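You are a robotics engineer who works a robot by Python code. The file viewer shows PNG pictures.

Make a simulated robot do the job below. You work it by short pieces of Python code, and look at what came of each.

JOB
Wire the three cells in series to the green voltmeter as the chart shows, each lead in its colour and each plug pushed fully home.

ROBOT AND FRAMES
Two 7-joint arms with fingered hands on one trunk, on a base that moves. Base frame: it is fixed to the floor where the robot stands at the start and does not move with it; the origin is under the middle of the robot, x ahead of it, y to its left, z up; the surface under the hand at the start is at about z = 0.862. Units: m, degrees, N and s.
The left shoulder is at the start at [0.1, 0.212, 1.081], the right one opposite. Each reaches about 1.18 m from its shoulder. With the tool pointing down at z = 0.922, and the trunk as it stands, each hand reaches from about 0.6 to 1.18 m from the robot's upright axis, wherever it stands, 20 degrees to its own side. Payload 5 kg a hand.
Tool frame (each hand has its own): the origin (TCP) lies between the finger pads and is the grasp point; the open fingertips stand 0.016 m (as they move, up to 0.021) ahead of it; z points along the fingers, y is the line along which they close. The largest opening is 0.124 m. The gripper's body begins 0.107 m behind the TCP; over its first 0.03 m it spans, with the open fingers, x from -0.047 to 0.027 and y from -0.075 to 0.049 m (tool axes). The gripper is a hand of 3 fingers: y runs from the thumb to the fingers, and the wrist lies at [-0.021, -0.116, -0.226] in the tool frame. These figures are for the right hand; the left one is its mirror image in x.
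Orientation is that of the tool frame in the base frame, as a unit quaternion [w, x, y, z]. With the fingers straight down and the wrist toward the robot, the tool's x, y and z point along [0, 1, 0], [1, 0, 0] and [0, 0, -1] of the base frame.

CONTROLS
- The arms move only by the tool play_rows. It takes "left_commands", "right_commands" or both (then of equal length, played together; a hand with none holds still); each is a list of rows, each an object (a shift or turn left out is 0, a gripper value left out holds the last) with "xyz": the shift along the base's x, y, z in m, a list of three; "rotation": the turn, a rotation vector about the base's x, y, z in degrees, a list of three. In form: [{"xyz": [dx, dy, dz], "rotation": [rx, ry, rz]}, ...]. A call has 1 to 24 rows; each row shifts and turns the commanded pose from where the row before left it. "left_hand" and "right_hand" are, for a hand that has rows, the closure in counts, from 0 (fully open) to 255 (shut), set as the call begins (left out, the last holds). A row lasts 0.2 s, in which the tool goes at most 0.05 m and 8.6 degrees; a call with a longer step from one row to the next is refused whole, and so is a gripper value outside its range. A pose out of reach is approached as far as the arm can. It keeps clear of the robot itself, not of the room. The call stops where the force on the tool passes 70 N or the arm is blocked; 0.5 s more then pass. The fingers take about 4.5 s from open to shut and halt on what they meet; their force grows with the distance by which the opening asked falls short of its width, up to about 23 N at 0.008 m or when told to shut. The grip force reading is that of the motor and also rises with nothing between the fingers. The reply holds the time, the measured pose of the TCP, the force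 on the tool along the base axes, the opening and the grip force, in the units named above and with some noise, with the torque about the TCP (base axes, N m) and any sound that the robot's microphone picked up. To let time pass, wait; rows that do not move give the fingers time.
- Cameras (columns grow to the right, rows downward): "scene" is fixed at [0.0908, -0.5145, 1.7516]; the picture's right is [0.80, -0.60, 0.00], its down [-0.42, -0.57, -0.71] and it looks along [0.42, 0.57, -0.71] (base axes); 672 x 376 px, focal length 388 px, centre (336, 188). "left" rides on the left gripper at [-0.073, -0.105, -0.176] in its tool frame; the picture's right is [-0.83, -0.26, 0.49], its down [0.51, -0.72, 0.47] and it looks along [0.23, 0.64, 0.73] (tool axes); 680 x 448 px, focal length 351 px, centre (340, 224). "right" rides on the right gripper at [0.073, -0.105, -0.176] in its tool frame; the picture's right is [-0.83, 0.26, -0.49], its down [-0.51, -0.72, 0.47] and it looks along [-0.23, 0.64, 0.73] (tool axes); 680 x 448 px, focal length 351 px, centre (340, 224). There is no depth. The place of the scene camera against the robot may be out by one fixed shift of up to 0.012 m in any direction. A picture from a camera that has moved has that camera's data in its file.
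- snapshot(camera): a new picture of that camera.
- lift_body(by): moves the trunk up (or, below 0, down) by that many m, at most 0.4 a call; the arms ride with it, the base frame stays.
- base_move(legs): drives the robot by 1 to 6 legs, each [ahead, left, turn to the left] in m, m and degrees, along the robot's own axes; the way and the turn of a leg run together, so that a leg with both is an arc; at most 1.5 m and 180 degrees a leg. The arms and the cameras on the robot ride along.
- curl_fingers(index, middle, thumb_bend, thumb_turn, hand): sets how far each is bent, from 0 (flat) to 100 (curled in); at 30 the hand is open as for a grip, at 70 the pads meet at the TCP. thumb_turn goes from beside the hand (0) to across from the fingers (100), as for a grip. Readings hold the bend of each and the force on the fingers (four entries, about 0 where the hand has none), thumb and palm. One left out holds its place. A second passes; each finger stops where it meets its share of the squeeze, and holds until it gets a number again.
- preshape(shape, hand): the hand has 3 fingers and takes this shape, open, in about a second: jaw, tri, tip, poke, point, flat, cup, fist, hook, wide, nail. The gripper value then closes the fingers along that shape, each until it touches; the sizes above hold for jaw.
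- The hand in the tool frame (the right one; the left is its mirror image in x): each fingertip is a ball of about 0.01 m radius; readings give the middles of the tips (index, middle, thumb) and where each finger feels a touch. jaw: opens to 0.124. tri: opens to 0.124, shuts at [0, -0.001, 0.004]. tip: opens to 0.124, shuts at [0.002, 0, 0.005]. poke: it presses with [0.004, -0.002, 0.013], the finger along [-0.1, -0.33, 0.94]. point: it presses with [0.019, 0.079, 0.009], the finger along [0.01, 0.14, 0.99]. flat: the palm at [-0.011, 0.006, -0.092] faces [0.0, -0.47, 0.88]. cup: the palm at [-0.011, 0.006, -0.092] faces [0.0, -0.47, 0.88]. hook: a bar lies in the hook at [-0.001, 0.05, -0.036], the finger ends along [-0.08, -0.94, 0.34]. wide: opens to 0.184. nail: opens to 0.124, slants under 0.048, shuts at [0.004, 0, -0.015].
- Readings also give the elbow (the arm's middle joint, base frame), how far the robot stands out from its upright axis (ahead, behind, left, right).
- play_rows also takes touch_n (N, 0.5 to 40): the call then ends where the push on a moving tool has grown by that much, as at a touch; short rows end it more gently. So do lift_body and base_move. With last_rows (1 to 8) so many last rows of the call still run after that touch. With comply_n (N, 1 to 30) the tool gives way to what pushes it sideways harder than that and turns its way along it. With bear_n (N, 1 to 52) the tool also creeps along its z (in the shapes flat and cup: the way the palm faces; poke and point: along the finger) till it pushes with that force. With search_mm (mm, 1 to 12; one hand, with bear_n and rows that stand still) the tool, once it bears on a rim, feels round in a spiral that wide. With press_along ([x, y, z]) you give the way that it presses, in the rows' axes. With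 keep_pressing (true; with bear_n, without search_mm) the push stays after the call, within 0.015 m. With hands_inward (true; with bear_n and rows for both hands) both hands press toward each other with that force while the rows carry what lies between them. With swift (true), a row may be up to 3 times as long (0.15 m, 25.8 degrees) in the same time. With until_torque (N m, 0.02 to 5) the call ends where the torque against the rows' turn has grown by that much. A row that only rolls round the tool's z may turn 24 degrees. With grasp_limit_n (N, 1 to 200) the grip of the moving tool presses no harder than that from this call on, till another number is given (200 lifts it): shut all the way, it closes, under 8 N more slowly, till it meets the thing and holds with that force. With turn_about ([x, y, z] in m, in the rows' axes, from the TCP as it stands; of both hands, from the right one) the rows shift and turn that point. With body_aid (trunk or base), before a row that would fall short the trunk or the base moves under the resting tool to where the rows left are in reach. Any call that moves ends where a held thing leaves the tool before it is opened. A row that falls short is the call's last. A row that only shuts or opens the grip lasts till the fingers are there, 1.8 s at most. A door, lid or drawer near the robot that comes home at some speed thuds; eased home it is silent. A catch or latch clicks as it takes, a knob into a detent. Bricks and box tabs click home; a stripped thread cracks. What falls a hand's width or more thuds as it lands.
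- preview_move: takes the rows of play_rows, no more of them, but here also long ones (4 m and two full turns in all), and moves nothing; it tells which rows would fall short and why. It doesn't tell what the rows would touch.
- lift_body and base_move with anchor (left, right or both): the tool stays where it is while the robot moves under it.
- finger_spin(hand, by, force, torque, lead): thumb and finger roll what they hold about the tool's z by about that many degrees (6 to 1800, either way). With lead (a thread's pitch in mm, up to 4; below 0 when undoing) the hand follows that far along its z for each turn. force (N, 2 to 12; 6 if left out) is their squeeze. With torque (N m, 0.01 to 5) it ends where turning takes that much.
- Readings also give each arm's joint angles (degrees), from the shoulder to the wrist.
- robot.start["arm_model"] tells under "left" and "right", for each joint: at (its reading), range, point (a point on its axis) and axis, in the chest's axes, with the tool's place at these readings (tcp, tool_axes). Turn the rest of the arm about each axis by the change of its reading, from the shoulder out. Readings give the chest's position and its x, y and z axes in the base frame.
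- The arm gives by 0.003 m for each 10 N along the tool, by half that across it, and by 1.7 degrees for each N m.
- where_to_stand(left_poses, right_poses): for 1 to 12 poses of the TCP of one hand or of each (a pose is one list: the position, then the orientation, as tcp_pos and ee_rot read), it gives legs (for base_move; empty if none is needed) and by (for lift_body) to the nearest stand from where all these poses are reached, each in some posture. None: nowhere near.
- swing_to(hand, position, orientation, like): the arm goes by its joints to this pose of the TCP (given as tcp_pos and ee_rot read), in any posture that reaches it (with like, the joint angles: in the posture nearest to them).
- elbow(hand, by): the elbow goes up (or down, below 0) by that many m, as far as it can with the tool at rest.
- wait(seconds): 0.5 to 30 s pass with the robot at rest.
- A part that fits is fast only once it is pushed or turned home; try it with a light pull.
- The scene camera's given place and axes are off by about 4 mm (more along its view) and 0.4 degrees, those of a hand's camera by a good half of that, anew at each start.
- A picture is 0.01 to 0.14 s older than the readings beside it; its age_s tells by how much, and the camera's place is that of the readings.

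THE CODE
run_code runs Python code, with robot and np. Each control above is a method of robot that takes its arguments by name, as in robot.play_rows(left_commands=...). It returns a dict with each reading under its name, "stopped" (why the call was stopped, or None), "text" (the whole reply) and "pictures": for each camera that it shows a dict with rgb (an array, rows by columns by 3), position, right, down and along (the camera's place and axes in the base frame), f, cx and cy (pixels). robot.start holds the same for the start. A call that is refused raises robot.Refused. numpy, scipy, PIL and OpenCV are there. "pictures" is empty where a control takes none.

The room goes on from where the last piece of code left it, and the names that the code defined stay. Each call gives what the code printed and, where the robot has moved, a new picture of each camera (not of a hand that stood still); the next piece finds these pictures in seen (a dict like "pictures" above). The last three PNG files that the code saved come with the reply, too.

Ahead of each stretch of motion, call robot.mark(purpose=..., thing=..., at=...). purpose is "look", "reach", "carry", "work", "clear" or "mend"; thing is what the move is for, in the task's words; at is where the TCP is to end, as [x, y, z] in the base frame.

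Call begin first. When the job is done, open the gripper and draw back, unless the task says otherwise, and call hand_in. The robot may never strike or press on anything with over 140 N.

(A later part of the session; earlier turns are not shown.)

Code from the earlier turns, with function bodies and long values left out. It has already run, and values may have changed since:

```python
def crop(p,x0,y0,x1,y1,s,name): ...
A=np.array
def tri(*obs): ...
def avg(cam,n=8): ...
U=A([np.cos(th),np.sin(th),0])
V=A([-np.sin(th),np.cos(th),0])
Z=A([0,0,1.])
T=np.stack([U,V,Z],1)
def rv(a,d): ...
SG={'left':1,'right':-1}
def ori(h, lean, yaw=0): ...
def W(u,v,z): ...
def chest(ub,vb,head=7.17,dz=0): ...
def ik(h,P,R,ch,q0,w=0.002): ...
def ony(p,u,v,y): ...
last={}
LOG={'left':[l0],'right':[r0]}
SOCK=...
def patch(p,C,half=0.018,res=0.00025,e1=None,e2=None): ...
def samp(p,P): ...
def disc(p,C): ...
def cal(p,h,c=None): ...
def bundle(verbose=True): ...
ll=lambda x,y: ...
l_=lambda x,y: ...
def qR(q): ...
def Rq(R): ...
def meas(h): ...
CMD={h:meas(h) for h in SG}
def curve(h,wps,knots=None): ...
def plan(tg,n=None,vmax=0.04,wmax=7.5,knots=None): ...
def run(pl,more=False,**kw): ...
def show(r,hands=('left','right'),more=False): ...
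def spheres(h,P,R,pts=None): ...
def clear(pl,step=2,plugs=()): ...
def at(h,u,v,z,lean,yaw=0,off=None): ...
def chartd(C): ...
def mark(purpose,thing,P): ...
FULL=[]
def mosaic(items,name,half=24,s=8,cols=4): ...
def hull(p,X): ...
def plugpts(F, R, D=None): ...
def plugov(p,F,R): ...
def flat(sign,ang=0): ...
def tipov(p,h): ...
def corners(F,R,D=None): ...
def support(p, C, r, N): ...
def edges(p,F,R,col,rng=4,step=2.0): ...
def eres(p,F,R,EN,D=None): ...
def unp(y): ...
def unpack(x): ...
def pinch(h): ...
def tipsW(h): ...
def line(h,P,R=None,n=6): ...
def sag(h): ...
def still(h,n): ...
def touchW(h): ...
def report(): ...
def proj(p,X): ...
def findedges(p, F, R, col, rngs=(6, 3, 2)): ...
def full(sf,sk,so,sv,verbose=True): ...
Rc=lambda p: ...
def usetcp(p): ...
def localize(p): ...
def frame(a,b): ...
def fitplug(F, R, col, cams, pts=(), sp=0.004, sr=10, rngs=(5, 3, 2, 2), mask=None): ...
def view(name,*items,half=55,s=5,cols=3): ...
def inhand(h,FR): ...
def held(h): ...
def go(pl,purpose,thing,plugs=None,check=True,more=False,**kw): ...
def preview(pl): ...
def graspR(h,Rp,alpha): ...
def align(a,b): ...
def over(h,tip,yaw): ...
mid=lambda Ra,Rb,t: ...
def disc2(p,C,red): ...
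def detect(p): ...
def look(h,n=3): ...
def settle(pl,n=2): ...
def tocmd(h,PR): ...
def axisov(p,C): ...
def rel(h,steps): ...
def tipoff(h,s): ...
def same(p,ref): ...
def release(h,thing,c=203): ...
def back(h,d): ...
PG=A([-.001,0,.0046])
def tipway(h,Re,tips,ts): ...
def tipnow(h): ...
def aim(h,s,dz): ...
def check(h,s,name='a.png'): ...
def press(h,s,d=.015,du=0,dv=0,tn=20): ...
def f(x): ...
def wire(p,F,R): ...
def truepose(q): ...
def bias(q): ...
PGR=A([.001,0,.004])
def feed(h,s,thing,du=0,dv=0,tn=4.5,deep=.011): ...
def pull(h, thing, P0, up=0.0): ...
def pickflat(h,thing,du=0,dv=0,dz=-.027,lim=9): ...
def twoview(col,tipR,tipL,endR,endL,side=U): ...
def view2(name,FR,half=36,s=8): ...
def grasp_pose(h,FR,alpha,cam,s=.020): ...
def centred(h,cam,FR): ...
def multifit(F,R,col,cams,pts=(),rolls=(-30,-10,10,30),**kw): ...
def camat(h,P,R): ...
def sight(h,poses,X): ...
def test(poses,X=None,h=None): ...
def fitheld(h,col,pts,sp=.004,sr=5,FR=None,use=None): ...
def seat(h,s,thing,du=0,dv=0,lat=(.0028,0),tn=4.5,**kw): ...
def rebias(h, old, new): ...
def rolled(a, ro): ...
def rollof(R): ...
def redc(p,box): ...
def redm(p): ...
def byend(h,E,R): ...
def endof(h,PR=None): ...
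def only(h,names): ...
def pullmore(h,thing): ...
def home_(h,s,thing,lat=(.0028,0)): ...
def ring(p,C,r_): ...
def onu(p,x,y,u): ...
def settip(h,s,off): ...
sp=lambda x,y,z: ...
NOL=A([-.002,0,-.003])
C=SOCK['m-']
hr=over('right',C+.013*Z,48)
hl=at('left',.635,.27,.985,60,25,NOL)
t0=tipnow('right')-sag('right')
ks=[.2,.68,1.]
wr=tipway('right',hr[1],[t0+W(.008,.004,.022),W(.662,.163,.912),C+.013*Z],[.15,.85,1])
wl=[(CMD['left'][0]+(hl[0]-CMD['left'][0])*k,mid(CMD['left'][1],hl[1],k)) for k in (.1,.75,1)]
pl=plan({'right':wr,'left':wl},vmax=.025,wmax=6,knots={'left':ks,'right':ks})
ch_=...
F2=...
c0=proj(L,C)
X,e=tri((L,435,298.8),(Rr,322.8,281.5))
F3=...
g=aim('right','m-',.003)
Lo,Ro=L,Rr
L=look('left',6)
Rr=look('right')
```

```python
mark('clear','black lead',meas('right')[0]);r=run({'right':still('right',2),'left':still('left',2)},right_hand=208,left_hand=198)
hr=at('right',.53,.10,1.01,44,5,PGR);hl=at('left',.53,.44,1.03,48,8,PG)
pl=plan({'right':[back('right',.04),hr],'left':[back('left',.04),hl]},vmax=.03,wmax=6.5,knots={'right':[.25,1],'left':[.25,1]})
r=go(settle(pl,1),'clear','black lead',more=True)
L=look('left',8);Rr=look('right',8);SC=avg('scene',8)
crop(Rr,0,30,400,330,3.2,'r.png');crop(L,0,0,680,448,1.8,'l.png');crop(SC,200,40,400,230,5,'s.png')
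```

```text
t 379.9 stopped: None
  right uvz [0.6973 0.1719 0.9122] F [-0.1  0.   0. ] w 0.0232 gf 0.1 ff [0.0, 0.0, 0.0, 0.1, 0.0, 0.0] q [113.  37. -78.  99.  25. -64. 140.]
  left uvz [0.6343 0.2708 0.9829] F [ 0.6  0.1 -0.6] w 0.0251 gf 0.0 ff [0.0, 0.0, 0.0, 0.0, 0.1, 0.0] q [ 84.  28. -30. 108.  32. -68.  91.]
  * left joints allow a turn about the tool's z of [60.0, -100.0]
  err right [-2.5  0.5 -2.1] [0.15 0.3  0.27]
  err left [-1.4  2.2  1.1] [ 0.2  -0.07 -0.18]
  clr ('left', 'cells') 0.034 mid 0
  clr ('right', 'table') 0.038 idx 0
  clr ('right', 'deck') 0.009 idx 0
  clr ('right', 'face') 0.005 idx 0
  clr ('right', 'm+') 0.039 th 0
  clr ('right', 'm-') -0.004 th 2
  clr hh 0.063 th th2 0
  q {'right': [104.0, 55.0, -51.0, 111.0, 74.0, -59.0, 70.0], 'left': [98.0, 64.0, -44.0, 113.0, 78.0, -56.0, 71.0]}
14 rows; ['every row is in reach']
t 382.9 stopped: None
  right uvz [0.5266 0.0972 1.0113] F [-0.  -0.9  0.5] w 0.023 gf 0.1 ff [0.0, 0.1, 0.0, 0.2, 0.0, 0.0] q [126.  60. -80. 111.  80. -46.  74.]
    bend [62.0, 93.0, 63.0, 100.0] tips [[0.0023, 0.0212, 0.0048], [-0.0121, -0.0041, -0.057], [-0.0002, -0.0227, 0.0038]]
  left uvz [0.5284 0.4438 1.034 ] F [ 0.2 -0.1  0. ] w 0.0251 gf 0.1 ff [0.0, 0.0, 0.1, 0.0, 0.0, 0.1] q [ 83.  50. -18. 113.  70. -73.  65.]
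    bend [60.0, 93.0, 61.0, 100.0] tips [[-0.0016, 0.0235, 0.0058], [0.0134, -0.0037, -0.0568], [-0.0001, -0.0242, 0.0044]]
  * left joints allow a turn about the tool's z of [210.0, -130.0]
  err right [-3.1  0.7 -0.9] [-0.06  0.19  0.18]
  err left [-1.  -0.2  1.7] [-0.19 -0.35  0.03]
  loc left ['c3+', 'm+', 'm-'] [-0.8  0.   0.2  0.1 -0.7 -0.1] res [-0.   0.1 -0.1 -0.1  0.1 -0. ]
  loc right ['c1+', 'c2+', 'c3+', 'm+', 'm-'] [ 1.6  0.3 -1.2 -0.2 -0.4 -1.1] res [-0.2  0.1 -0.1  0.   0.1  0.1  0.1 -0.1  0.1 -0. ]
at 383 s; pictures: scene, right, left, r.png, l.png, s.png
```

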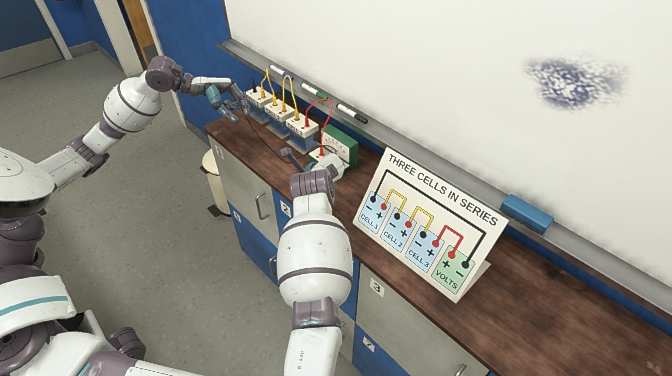

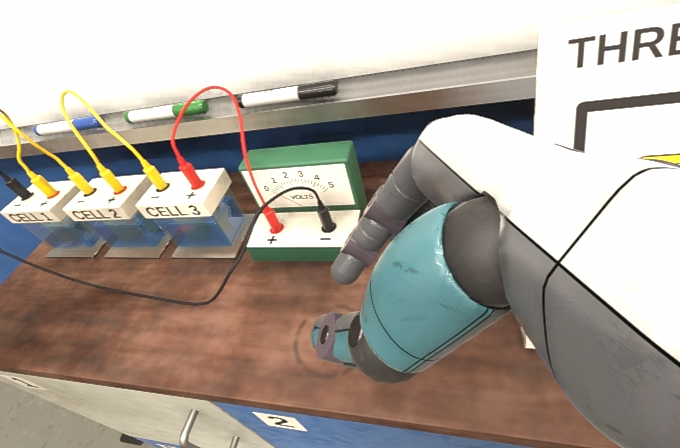

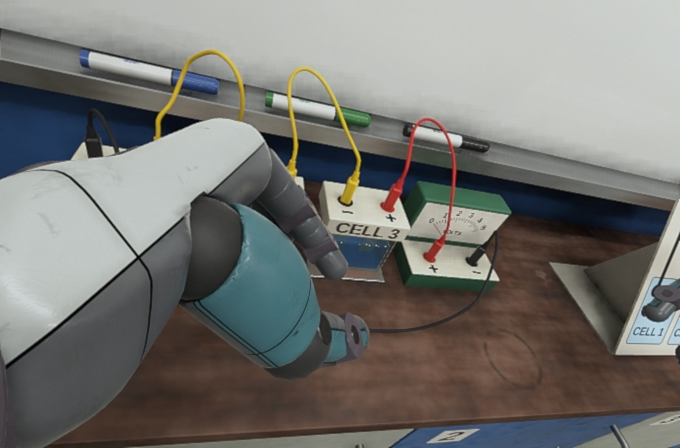

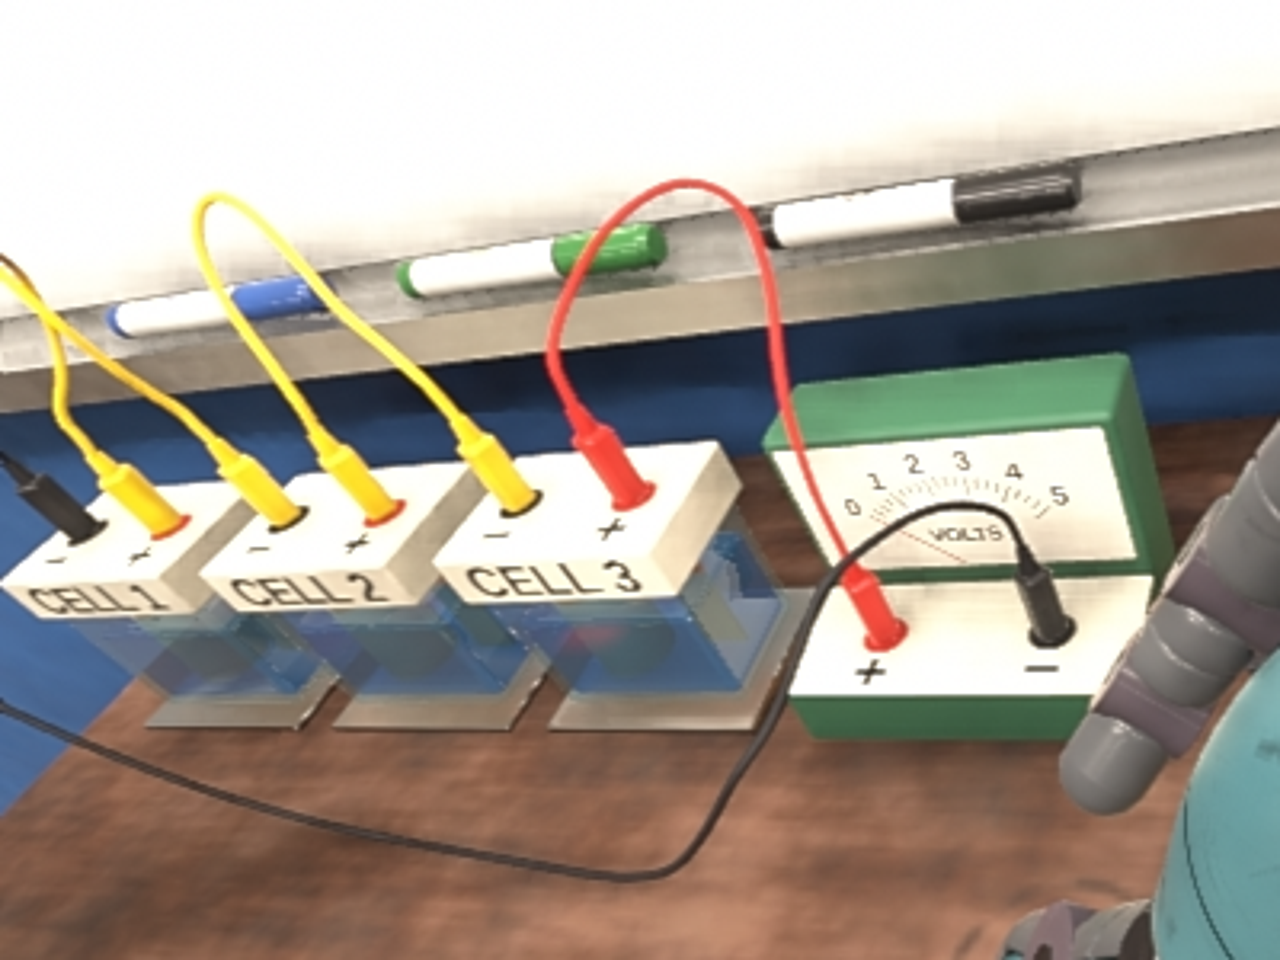

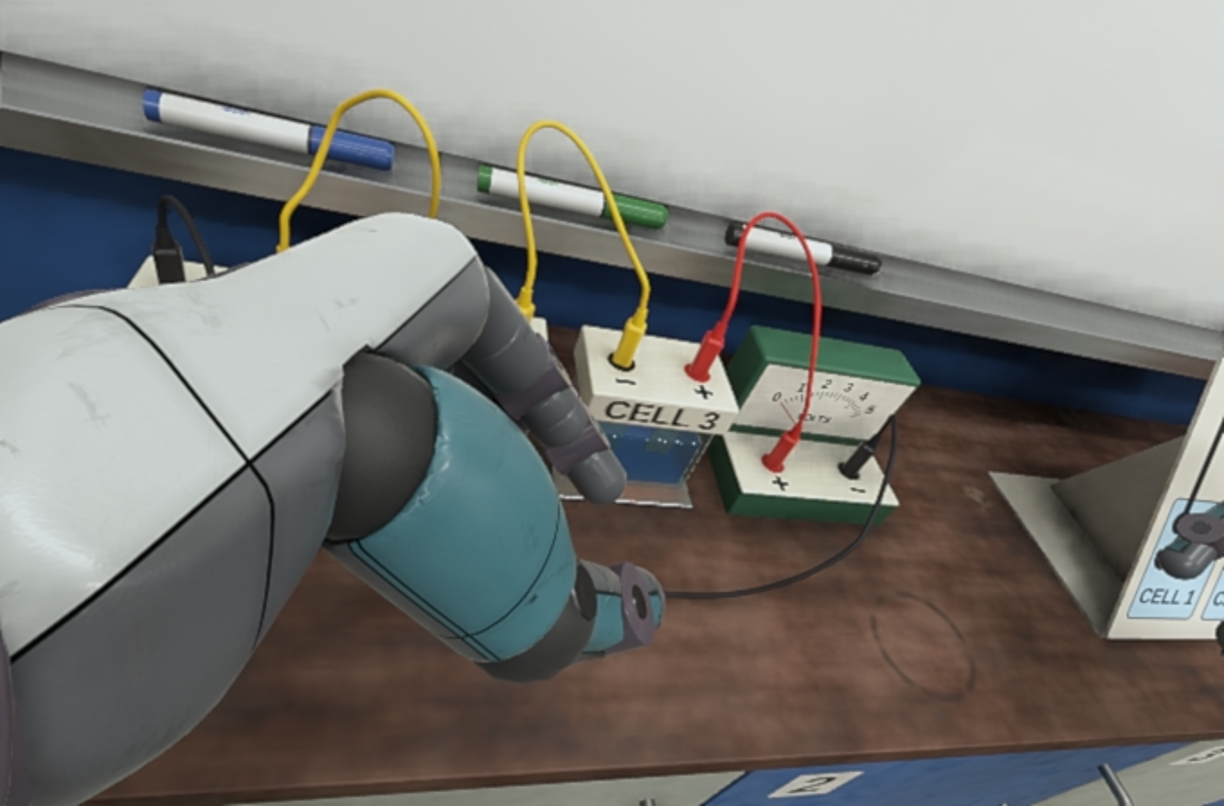

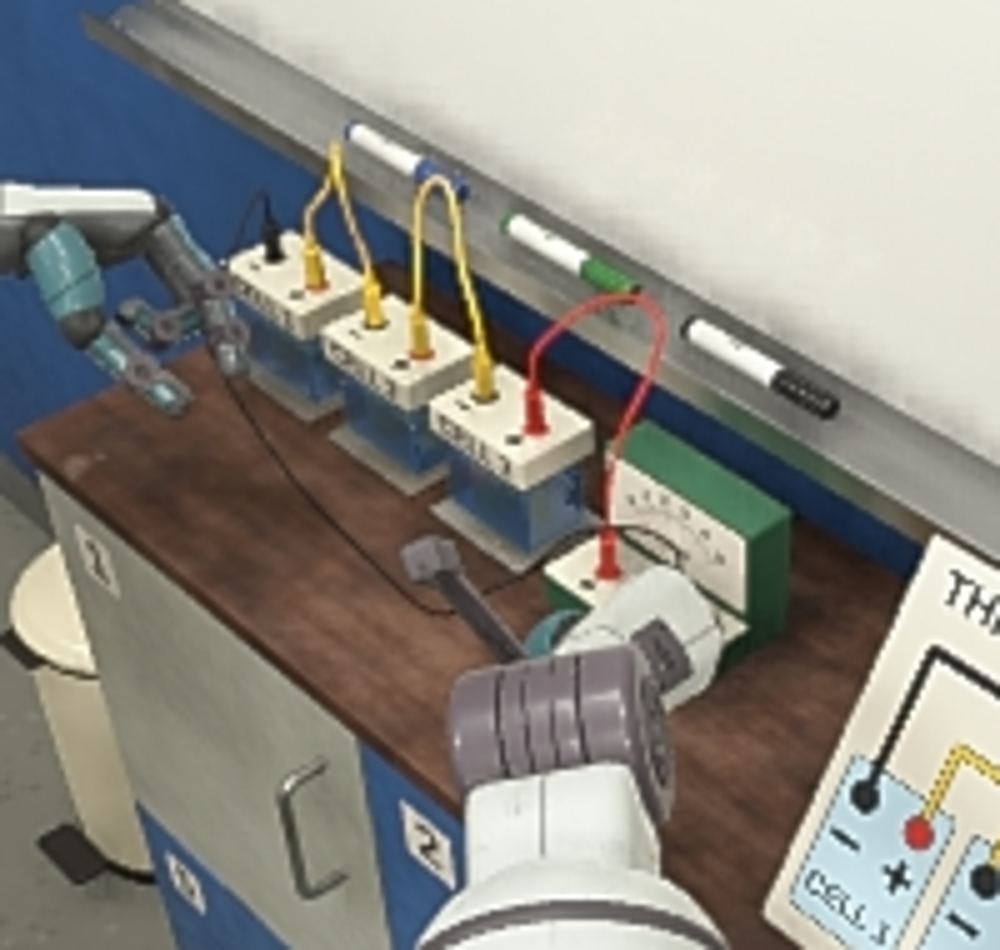

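```python
its=[]
for s_ in ['c1-','c1+','c2-','c2+','c3-','c3+','m+','m-']:
    C=SOCK[s_];its.append((Rr,proj(Rr,C+.02*Z)+(A([14,0]) if s_=='c1-' else 0),[A([proj(Rr,C+.043*Z)]),A([proj(Rr,C+.032*Z)]),ring(Rr,C,.009)]))
mosaic(its,'a.png',26,7,4)
for s_,col in [('c1+','y'),('c2-','y'),('c2+','y'),('c3-','y'),('c3+','r'),('m+','r'),('m-','k'),('c1-','k')]:
    C=SOCK[s_];cams=[Rr]+([L] if s_ in('c3-','c3+','m+','m-') else []);best=[]
    for dz in np.arange(-.003,.0051,.0005):
        for ro in range(0,90,15):
            R_=frame(-Z,rv(Z,ro)@U);e=np.concatenate([eres(p,C+dz*Z,R_,E_) for p in cams for E_ in [edges(p,C+dz*Z,R_,col,2)] if len(E_[0])] or [[9.]])
            best.append((np.exp(-(e/.6)**2).sum(),dz,ro))
    print(s_,np.round(max(best),4))
cand=[(i,detect(LOG['right'][i])) for i in (-2,)]
q=cand[0][1];crop(q,185,235,335,365,7,'b.png')
for i in range(len(LOG['left'])-1,0,-1):
    p=LOG['left'][i]
    if np.linalg.norm(p['tcp']['left'][0]@T-A([.545,.2231,.9102]))<.003: crop(p,200,60,360,160,7,'c.png');break
```

```text
c1+ [27.6373  0.001  45.    ]
c2- [27.315   0.0005 60.    ]
c2+ [20.2418  0.001  60.    ]
c3- [43.9737  0.0005 60.    ]
c3+ [30.2374  0.0015 60.    ]
m+ [26.1837  0.001  45.    ]
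m- [17.7783 -0.0005 45.    ]
c1- [10.9018 -0.0015 75.    ]
  loc right ['m+'] [ 0.6 -0.2  0.2  0.1  0.3 -0.1] res [ 0. -0.]
at 383 s; pictures: a.png, b.png, c.png
```

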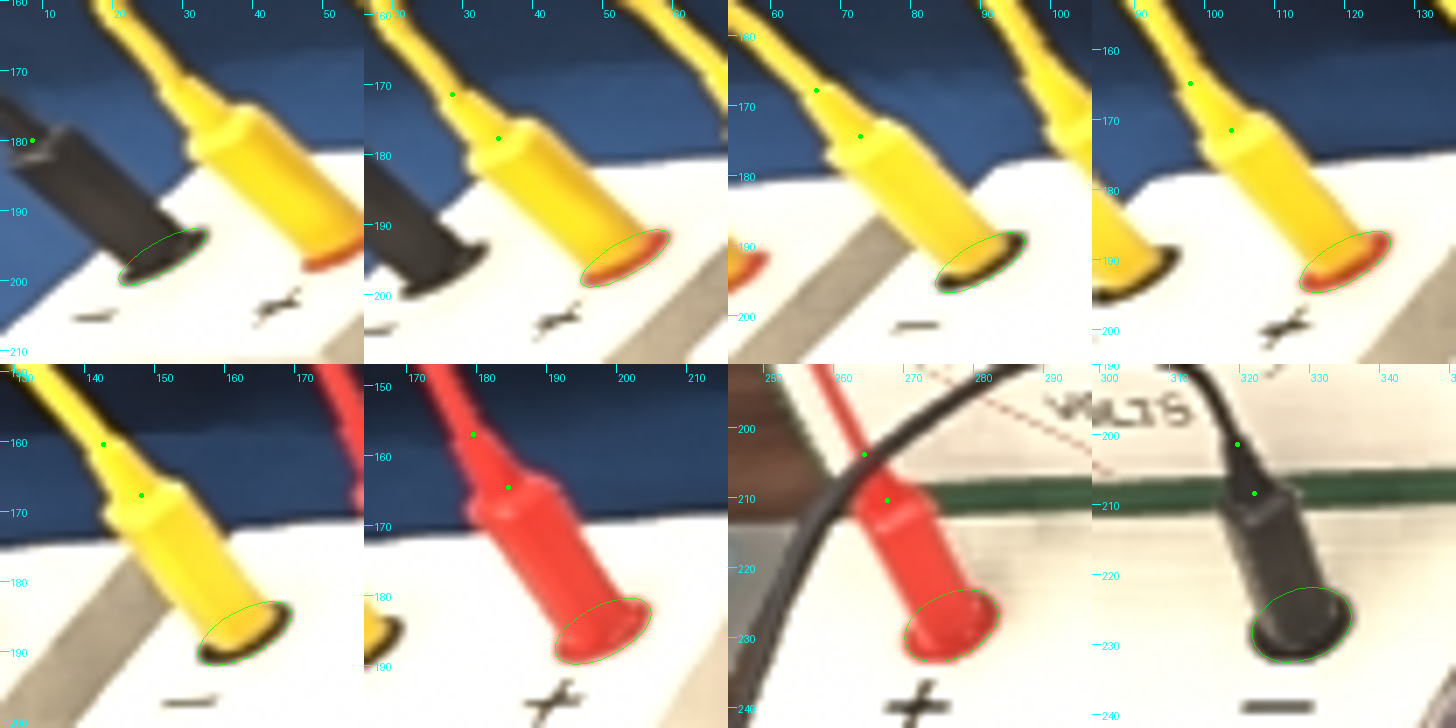

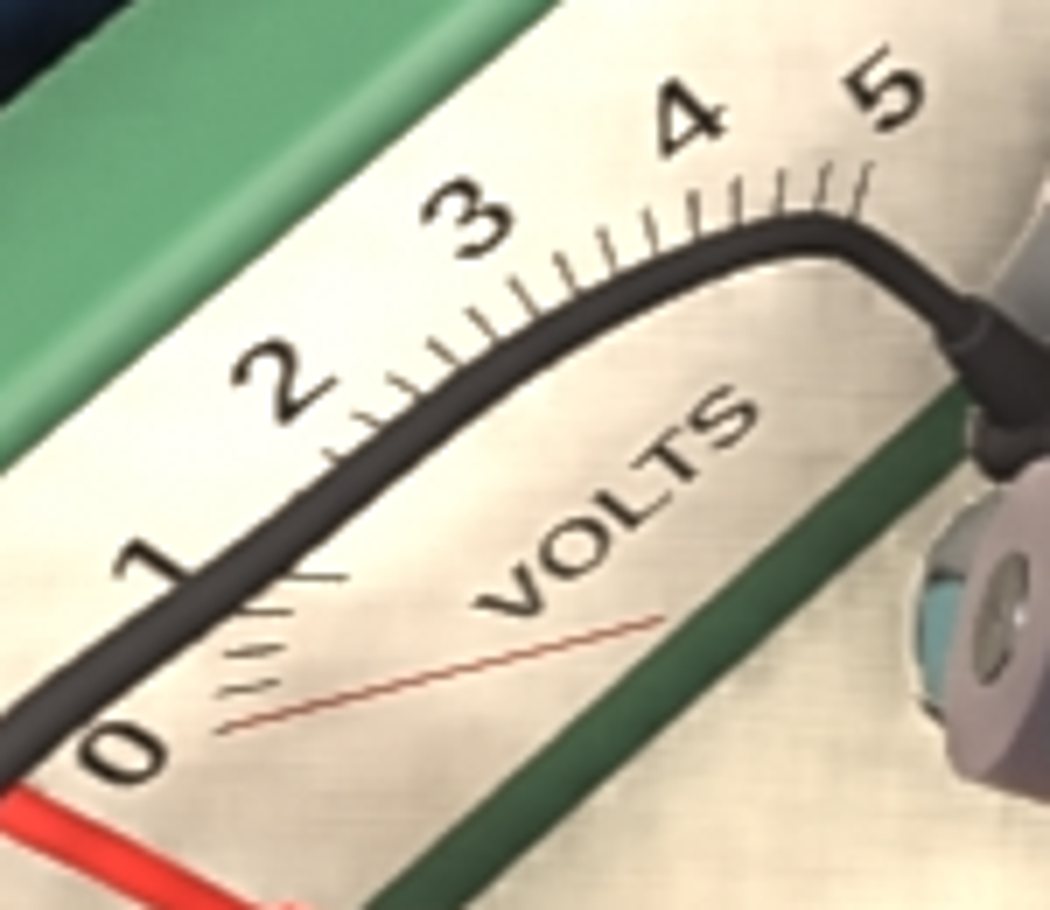

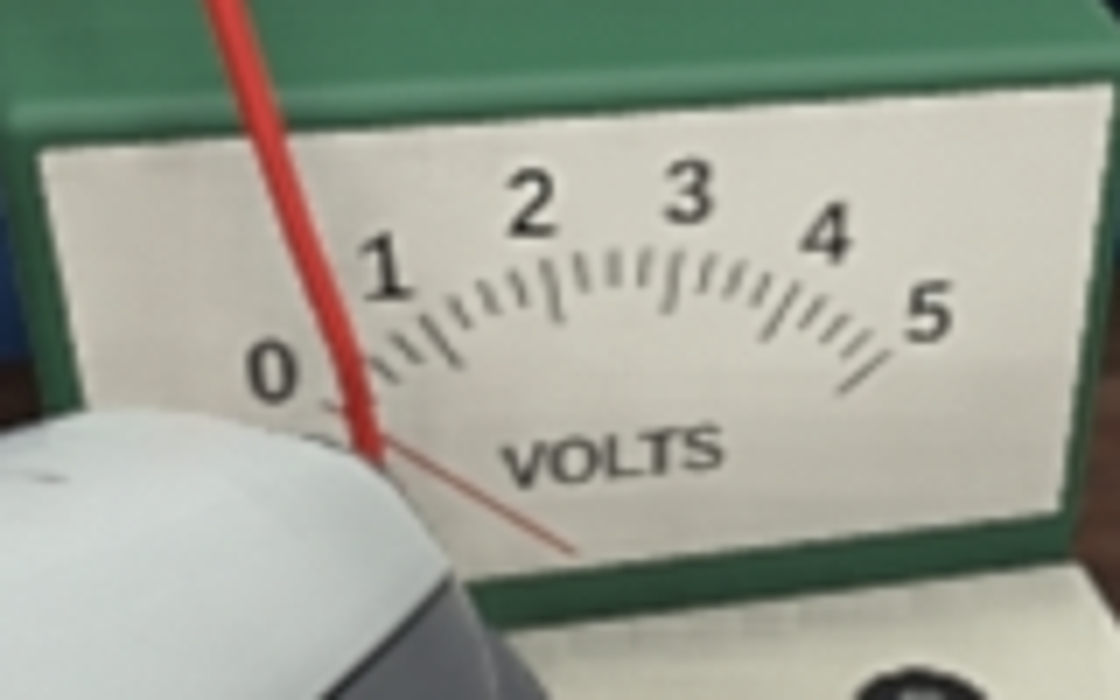

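```python
its=[]
def closest(s_,since):
    best=None
    for h in ('left','right'):
        for p in LOG[h][-since:]:
            if s_ not in p.get('obs',{}): continue
            d=SOCK[s_]-p['position'];sc_=np.linalg.norm(d)/np.sqrt(1-(d[2]/np.linalg.norm(d))**2)
            if best is None or sc_<best[0]: best=(sc_,p)
    return best[1]
import io,contextlib
for s_,col,since in [('c1+','y',26),('c2-','y',26),('c2+','y',26),('c3-','y',26),('c3+','r',24),('m+','r',26)]:
    with contextlib.redirect_stdout(io.StringIO()):
        p=closest(s_,since);o=p['obs'];p['obs']={s_:o[s_]};q=localize(p);p['obs']=o
    C=SOCK[s_];best=[]
    for dz in np.arange(-.002,.0041,.00025):
        for ro in range(0,90,10):
            R_=frame(-Z,rv(Z,ro)@U);E_=edges(q,C+dz*Z,R_,col,2)
            if len(E_[0]): best.append((np.exp(-(eres(q,C+dz*Z,R_,E_)/.6)**2).sum(),dz,ro))
    b=max(best);print(s_,np.round(b,4));its.append((q,proj(q,C+.018*Z),[A([proj(q,C+.043*Z)]),ring(q,C,.009)]+plugov(q,C,frame(-Z,rv(Z,b[2])@U))[:1]))
mosaic(its,'a.png',45,5,3)
print([ (h,last[h+'_grip_width'],last[h+'_finger forces']) for h in SG])
```

```text
c1+ [38.6521  0.     40.    ]
c2- [54.1116  0.0003 70.    ]
c2+ [46.2755  0.0005 60.    ]
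c3- [39.8795  0.0003 60.    ]
c3+ [29.07    0.0007 40.    ]
m+ [21.0911  0.0003 40.    ]
[('left', 0.0251, [0.0, 0.0, 0.1, 0.0, 0.0, 0.1]), ('right', 0.023, [0.0, 0.1, 0.0, 0.2, 0.0, 0.0])]
at 383 s; pictures: a.png
```

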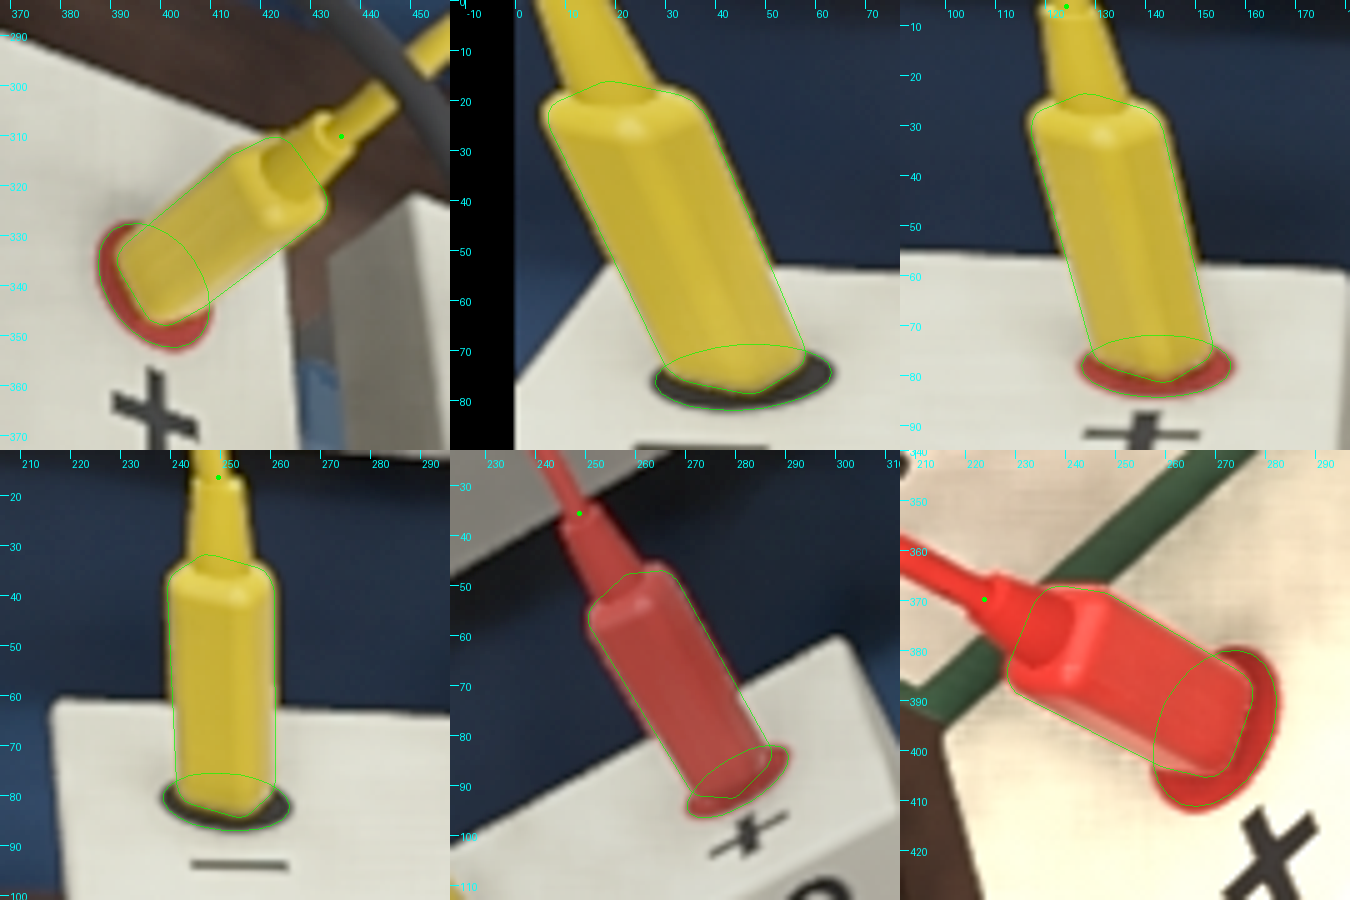

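Request:
hand_in()

```text
Handed in.
```

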